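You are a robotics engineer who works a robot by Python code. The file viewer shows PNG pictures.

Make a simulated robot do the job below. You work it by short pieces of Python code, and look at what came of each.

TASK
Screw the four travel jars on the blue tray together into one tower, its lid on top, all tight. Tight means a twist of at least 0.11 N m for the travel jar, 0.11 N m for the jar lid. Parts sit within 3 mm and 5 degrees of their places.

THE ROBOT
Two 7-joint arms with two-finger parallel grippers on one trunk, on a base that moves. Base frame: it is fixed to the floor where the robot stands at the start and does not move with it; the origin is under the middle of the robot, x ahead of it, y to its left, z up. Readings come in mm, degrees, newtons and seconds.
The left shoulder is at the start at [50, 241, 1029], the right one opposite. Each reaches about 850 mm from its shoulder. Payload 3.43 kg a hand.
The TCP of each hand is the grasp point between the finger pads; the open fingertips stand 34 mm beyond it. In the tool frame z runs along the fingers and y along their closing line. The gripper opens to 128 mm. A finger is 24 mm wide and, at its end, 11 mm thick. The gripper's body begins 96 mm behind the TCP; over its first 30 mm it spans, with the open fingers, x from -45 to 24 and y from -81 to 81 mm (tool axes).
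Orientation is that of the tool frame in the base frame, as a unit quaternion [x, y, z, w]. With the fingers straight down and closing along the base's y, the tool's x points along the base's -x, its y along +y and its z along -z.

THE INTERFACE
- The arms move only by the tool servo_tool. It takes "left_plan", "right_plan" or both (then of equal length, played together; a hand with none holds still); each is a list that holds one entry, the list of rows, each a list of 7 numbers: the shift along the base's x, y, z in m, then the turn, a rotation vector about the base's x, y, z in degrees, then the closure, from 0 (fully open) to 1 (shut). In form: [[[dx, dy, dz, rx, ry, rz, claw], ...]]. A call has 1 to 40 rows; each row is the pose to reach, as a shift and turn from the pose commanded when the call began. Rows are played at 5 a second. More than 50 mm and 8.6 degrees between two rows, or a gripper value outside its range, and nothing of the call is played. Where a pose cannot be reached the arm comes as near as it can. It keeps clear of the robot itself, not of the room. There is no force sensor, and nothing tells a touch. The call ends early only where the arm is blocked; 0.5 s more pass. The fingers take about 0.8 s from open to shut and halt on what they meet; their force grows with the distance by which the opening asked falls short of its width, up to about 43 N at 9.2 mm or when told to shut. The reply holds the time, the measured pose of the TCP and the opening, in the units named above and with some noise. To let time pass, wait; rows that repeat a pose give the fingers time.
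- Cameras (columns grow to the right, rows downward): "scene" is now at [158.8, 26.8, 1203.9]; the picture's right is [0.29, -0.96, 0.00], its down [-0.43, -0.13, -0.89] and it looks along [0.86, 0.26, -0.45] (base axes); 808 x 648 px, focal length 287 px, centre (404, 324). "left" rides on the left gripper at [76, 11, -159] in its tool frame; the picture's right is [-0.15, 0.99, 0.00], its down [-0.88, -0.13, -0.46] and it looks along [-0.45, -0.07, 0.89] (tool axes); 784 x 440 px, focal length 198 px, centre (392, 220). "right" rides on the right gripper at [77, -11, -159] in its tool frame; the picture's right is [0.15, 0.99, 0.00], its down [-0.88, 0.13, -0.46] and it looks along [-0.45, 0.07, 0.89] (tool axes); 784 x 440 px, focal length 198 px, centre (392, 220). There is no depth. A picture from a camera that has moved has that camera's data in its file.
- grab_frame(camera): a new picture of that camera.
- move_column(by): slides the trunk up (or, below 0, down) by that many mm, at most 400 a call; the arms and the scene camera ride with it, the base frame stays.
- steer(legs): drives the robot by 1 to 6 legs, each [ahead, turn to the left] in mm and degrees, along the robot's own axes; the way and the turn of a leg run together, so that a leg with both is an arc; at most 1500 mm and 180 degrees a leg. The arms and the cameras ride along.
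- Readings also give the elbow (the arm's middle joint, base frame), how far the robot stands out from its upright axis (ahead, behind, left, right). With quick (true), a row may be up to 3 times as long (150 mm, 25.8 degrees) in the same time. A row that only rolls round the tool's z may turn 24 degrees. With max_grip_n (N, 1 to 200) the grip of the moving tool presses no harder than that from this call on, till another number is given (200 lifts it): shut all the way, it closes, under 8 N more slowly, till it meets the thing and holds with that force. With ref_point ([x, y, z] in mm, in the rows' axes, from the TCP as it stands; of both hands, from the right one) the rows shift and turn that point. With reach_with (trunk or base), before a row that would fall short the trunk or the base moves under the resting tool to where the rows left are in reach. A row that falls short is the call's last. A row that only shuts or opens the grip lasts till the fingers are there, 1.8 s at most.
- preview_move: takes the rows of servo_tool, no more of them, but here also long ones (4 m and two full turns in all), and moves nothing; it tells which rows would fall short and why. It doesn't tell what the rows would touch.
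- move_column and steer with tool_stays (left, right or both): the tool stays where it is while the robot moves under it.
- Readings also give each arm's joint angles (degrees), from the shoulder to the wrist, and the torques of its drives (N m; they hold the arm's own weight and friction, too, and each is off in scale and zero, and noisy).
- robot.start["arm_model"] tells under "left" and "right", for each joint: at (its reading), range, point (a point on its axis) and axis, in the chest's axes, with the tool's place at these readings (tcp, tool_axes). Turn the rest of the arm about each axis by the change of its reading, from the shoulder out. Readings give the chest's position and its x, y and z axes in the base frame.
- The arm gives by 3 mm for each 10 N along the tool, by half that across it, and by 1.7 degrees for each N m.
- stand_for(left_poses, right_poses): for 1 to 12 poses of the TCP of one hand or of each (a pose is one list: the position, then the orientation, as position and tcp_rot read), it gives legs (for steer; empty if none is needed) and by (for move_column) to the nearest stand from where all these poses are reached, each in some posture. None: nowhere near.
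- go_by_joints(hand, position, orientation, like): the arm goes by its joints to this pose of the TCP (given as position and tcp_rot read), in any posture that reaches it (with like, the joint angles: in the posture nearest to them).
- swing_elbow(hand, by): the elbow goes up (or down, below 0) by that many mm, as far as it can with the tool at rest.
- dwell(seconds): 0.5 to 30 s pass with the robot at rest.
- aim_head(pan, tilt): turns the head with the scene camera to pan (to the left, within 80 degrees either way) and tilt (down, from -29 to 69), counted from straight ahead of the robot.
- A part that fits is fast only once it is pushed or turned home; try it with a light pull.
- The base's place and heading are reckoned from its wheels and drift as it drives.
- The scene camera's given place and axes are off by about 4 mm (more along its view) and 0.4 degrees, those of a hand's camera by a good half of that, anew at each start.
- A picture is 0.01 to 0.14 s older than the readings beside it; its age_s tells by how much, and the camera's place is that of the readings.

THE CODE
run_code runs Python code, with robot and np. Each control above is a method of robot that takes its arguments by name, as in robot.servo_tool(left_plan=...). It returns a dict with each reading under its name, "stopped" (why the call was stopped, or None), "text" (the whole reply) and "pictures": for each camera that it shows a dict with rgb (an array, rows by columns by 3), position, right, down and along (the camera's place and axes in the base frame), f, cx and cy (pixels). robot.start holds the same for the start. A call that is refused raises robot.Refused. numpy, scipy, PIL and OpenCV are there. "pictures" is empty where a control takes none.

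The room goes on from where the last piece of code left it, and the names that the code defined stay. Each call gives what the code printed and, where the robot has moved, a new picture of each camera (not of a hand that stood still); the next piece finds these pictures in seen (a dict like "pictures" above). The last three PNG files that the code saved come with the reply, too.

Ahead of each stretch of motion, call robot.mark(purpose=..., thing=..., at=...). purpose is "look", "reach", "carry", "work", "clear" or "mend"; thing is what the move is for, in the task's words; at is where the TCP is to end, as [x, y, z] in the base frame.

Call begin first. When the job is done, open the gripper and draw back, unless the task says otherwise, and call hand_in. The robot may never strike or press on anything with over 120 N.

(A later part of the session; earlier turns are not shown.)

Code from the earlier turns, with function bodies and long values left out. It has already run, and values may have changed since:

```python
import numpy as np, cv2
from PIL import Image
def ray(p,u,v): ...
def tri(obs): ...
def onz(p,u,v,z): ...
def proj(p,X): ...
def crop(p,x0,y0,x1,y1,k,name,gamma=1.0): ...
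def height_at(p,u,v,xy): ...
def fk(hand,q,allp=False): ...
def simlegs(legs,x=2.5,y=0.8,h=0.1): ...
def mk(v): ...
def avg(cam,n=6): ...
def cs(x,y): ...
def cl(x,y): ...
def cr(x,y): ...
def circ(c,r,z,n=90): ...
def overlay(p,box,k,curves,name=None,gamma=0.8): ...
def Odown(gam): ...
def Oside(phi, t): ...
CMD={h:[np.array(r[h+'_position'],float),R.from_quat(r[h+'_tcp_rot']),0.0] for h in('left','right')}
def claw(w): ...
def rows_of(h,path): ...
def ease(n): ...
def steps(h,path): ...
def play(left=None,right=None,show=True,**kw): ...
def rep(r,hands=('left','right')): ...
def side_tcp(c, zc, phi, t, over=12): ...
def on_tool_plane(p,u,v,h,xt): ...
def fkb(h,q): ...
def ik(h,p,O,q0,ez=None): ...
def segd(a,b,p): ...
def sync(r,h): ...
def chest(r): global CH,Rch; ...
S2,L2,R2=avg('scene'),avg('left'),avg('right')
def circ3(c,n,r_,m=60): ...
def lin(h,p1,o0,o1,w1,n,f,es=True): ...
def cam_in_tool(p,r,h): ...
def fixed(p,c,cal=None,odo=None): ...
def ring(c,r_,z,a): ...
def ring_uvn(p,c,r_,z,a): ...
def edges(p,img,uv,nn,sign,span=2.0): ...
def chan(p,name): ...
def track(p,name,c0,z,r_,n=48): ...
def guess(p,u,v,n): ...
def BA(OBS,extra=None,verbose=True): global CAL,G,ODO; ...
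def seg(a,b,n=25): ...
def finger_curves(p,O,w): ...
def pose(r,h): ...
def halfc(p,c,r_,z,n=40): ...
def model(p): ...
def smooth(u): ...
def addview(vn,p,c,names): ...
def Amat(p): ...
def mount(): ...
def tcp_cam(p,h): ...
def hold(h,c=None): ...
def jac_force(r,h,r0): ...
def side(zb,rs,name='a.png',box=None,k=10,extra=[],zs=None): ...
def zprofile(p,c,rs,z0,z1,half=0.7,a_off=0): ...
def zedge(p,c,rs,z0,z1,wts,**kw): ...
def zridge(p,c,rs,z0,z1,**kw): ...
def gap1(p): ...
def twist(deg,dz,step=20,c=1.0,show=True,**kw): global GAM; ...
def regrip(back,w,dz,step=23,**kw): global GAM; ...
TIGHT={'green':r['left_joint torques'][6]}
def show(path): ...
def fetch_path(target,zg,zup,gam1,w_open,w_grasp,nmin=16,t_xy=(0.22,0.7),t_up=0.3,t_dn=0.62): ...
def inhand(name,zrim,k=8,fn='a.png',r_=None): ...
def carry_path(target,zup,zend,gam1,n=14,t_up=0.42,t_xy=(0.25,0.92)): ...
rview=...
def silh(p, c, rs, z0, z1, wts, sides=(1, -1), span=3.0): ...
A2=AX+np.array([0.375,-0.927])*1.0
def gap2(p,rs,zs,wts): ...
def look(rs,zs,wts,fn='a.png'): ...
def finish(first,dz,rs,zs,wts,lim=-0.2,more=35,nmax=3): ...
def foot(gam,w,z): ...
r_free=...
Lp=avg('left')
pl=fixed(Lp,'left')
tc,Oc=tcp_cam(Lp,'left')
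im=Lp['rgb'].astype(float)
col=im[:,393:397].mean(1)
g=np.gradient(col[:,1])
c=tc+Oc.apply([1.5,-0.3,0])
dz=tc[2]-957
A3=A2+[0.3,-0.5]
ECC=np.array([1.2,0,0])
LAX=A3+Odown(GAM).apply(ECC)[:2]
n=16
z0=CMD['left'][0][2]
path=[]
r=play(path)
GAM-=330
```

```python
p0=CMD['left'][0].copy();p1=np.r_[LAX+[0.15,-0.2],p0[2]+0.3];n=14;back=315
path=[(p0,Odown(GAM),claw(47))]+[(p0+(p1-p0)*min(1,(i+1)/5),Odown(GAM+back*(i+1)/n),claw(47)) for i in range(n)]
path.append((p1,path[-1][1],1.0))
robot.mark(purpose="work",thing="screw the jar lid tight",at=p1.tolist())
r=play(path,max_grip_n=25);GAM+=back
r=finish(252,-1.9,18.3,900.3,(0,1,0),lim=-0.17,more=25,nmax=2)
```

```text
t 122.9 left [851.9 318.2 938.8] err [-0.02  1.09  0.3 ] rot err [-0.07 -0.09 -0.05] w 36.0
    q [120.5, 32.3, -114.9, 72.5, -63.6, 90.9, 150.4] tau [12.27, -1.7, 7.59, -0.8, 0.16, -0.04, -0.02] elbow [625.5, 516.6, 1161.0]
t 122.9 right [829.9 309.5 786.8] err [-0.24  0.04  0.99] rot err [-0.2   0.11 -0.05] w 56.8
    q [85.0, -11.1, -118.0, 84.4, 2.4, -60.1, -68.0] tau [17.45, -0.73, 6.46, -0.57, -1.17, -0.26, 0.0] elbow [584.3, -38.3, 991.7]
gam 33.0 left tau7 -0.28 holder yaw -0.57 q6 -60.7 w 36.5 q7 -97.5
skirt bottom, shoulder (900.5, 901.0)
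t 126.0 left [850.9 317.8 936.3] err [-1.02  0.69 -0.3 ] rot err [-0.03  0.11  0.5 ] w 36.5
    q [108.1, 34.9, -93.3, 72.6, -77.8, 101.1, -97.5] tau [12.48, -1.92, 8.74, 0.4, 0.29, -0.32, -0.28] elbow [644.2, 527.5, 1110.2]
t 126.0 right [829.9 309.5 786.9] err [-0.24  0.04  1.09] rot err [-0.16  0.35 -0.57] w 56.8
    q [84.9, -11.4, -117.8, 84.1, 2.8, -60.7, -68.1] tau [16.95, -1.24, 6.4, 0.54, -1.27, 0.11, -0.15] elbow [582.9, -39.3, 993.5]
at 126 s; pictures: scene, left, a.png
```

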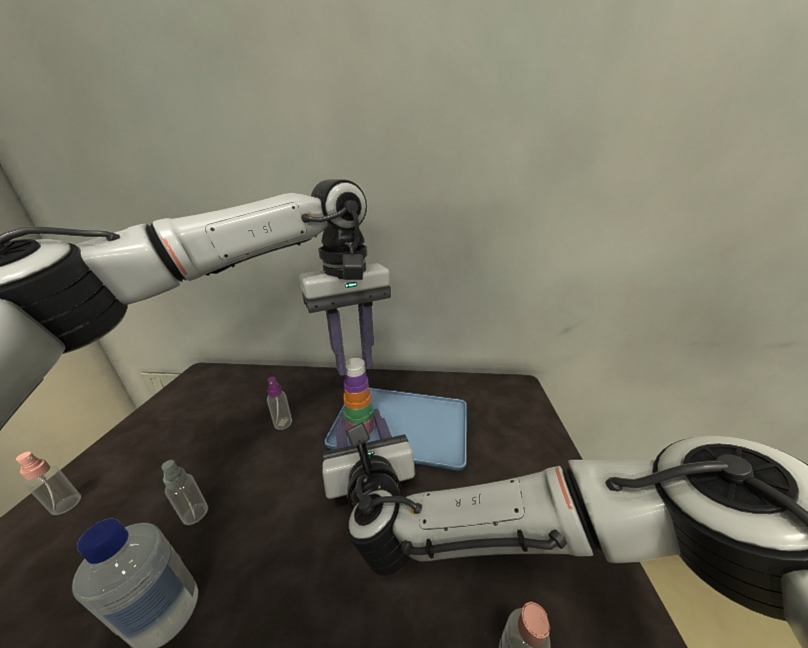

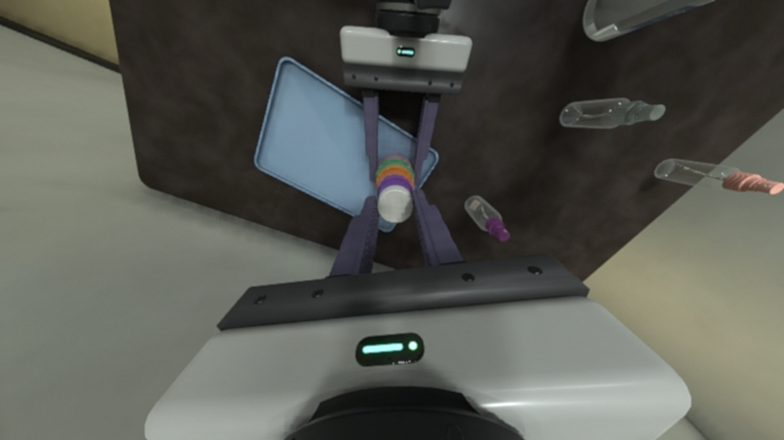

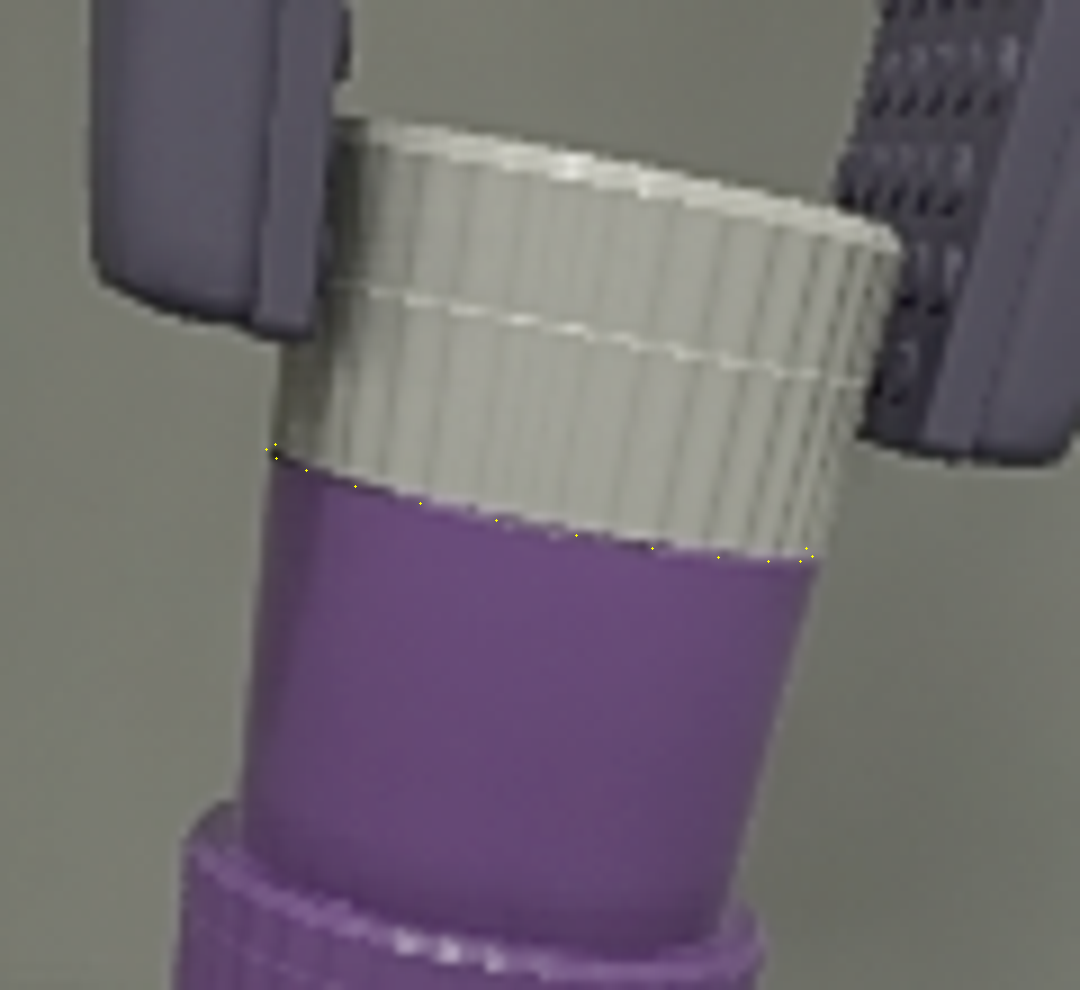

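```python
TIGHT['lid']=r['left_joint torques'][6];r_b=r
p0=CMD['left'][0].copy()
robot.mark(purpose="work",thing="light pull on the jar lid to check the tower",at=(p0+[0,0,3]).tolist())
r=play([(p0+[0,0,dz],Odown(GAM),1.0) for dz in (1.5,3.0)]);print('change of force',jac_force(r,'left',r_b))
p=rview()
print('green',gap1(p),'orange',gap2(p,25.5,831,(1,-1,0)),'purple',gap2(p,22,866,(-1,-1,2)),'lid',gap2(p,18.3,900.3,(0,1,0)))
overlay(p,(335,10,485,250),5,[],'a.png',0.7);print(TIGHT)
```

```text
t 126.7 left [850.8 317.1 936.7] err [-1.12 -0.01 -2.9 ] rot err [-0.14  0.08  0.5 ] w 35.9
    q [108.2, 35.0, -93.3, 72.6, -77.8, 101.1, -97.4] tau [15.01, -0.78, 10.24, 0.25, 0.21, -0.01, -0.25] elbow [644.2, 527.5, 1110.2]
t 126.7 right [830.2 310.4 785.6] err [ 0.06  0.94 -0.21] rot err [-0.01  0.05 -0.49] w 56.8
    q [85.0, -11.3, -117.8, 84.2, 2.6, -60.6, -68.0] tau [15.81, -0.61, 5.31, 0.21, -0.76, 0.06, -0.14] elbow [582.9, -39.3, 993.5]
change of force [-0.67  1.25  5.55]
green (797.7, 796.9, 763.0) orange (832.1, 831.7) purple (866.4, 866.0) lid (900.6, 901.1)
{'green': -0.29, 'orange': -0.29, 'purple': -0.33, 'lid': -0.28}
at 127 s; pictures: scene, a.png
```

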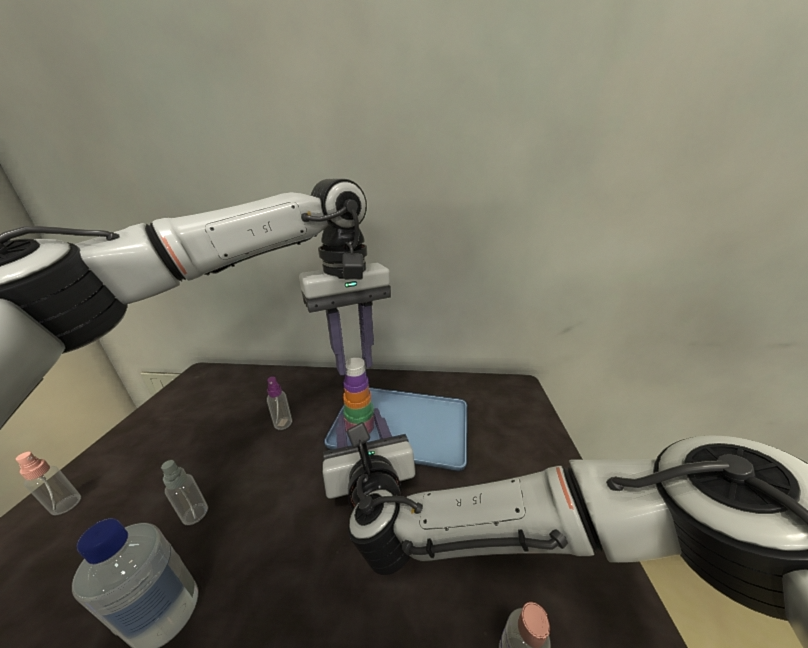

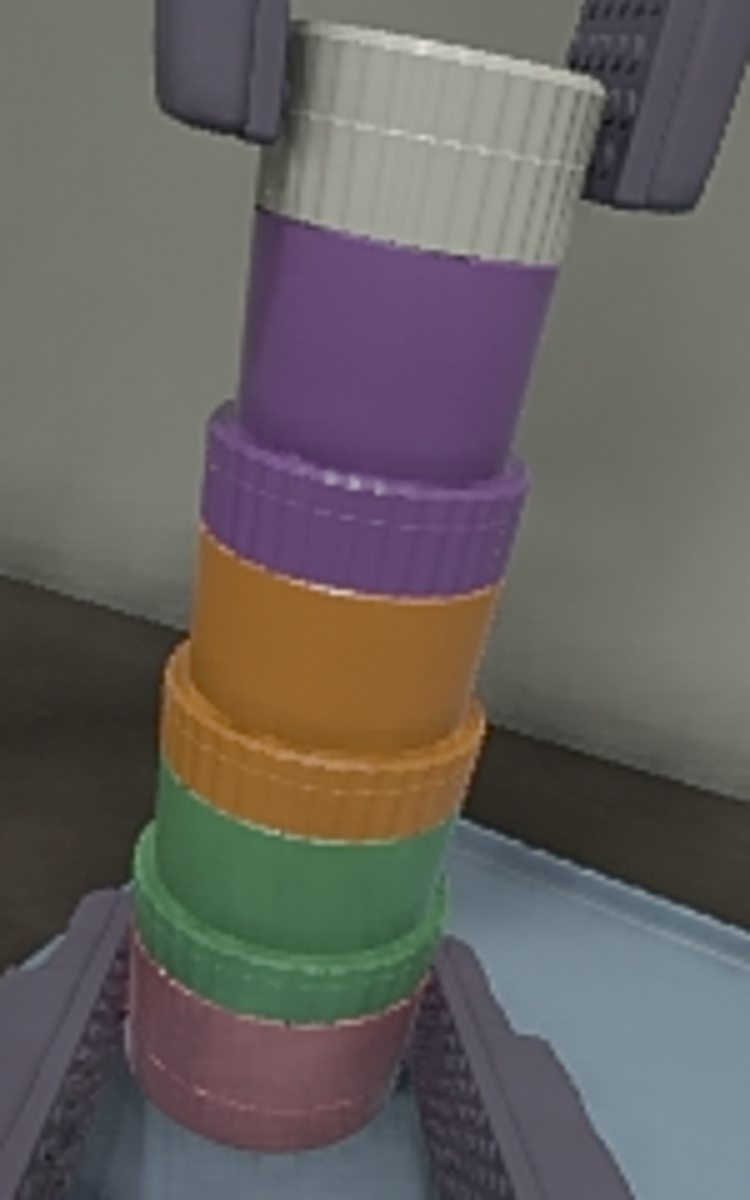

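```python
pl0,Ol=CMD['left'][0].copy(),CMD['left'][1];pr0,Or=CMD['right'][0].copy(),CMD['right'][1]
pl1=np.array([810,335,1030.]);pr1=np.array([728,268,850.])
pathL=[(pl0,Ol,claw(66)),(pl0,Ol,claw(66))];pathR=[(pr0,Or,1.0),(pr0,Or,claw(68))]
n=9
for i,k in enumerate(ease(n)):
    uu=(i+1)/n
    pathL.append((np.r_[pl0[:2]+(pl1[:2]-pl0[:2])*smooth((uu-0.35)/0.65),pl0[2]+(pl1[2]-pl0[2])*k],Ol,claw(66+62*smooth((uu-0.3)/0.6))))
    pathR.append((pr0+(pr1-pr0)*k,Oside(22,17+5*k),claw(68+40*smooth((uu-0.55)/0.45))))
print(steps('left',pathL),steps('right',pathR))
pv=robot.preview_move(left_plan=[rows_of('left',pathL)],right_plan=[rows_of('right',pathR)]);print(pv['text'])
if 'every row' in pv['text']:
    robot.mark(purpose="clear",thing="tower of travel jars",at=pl1.tolist())
    r=play(pathL,pathR)
    Sf,Rf=avg('scene'),avg('right')
    crop(Rf,320,70,540,290,5,'a.png',0.7)
    im=np.concatenate([S2['rgb'][340:648,0:600],Sf['rgb'][340:648,0:600]],0)
    Image.fromarray((255*(im/255.)**0.7).astype(np.uint8)).resize((1200,1232),Image.BICUBIC).save('b.png')
```

```text
(np.float64(17.4), np.float64(0.0)) (np.float64(18.9), np.float64(0.7))
every row is in reach
t 130.1 left [ 809.1  334.9 1029.8] err [-0.9 -0.1 -0.2] rot err [-0.15 -0.28  0.1 ] w 128.1
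    q [123.4, 36.9, -99.0, 75.0, -67.0, 107.3, -96.8] tau [11.26, -1.91, 7.61, -0.55, 0.2, 0.0, 0.03] elbow [610.8, 542.0, 1165.2]
t 130.1 right [728.2 266.8 849.8] err [ 0.2 -1.2 -0.2] rot err [ 0.13 -0.29  0.16] w 107.6
    q [95.2, -1.9, -111.1, 115.5, 14.1, -77.3, -71.7] tau [15.16, 0.69, 6.4, -0.57, -1.34, -0.27, -0.01] elbow [583.4, -85.1, 1046.4]
at 130 s; pictures: scene, right, left, a.png, b.png
```

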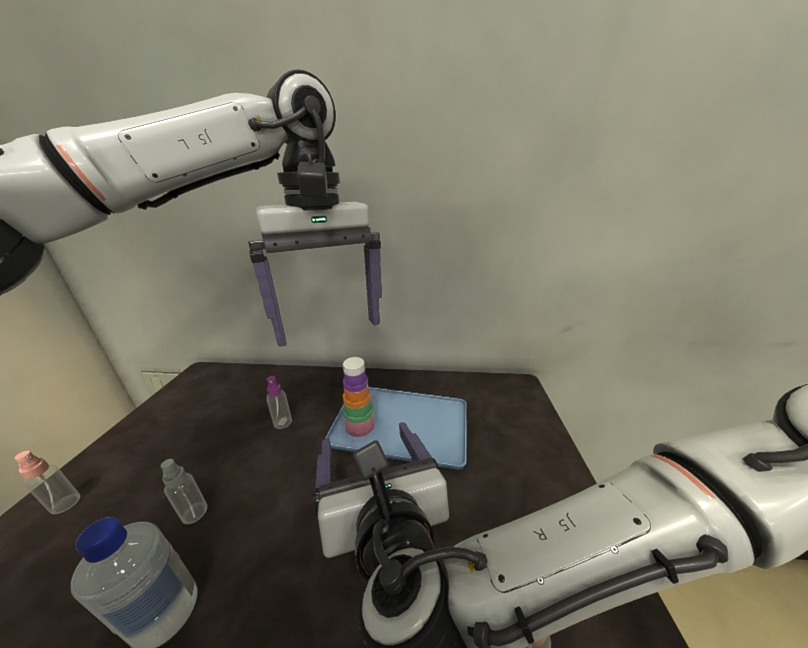

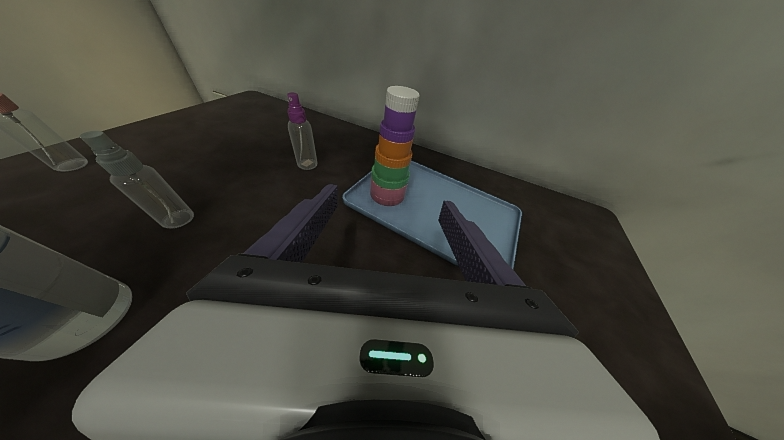

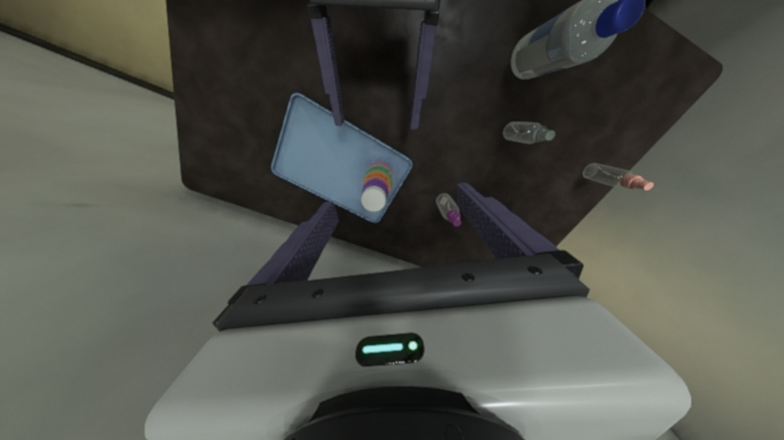

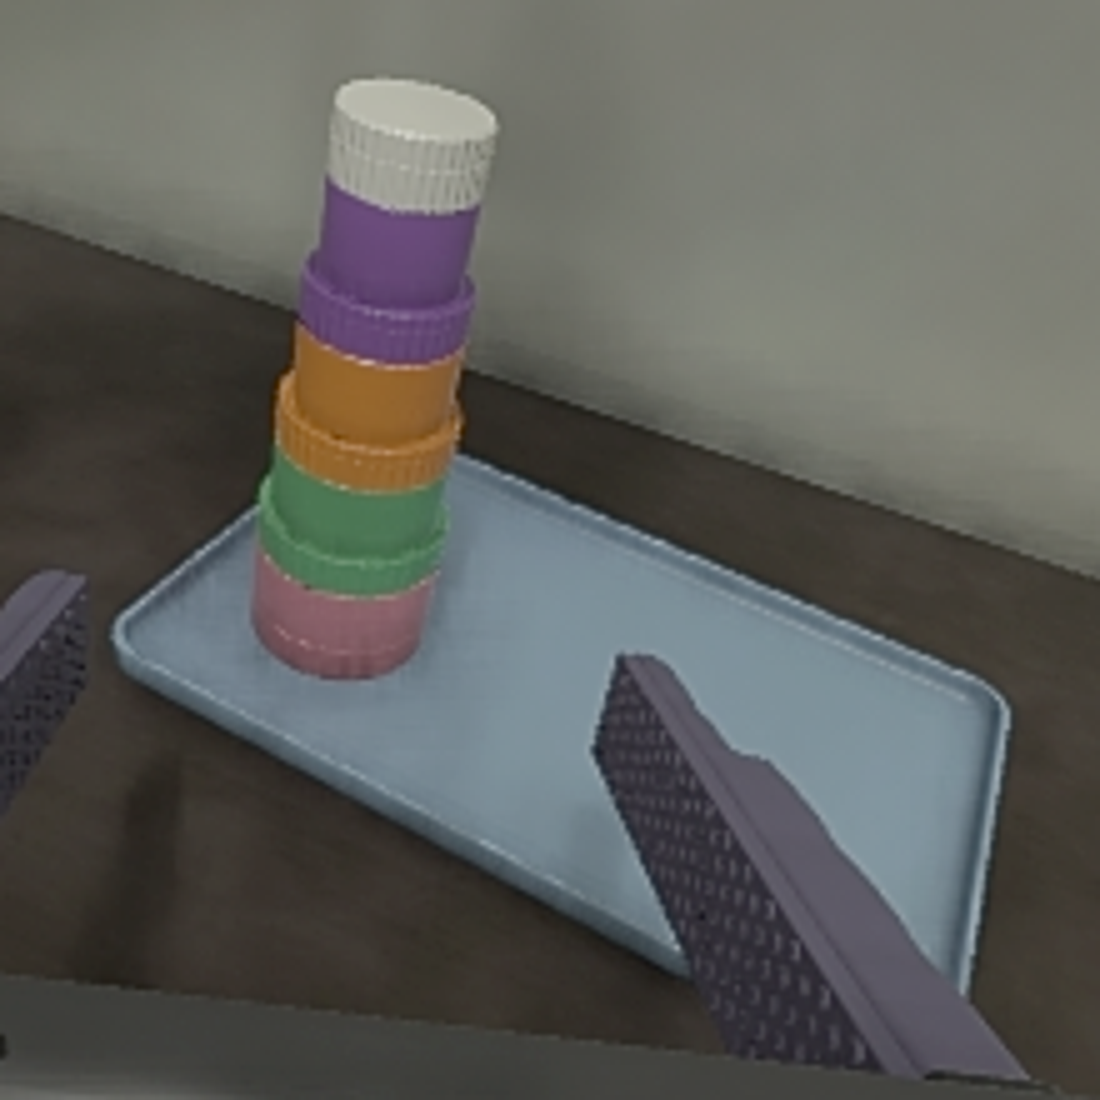

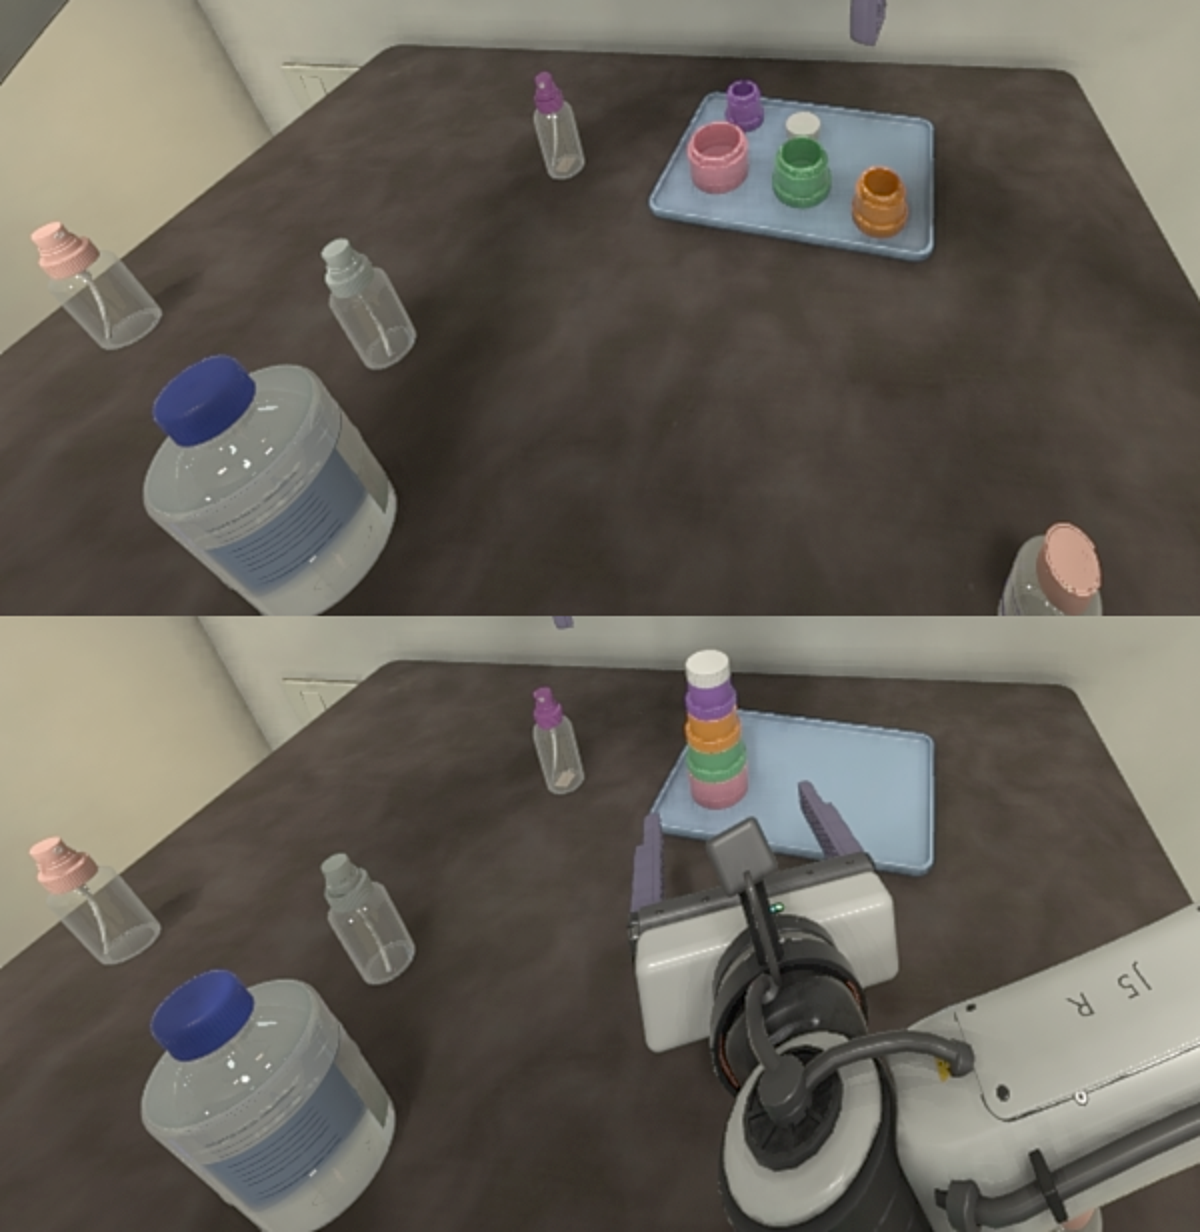

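Request:
hand_in()

```text
Handed in.
```

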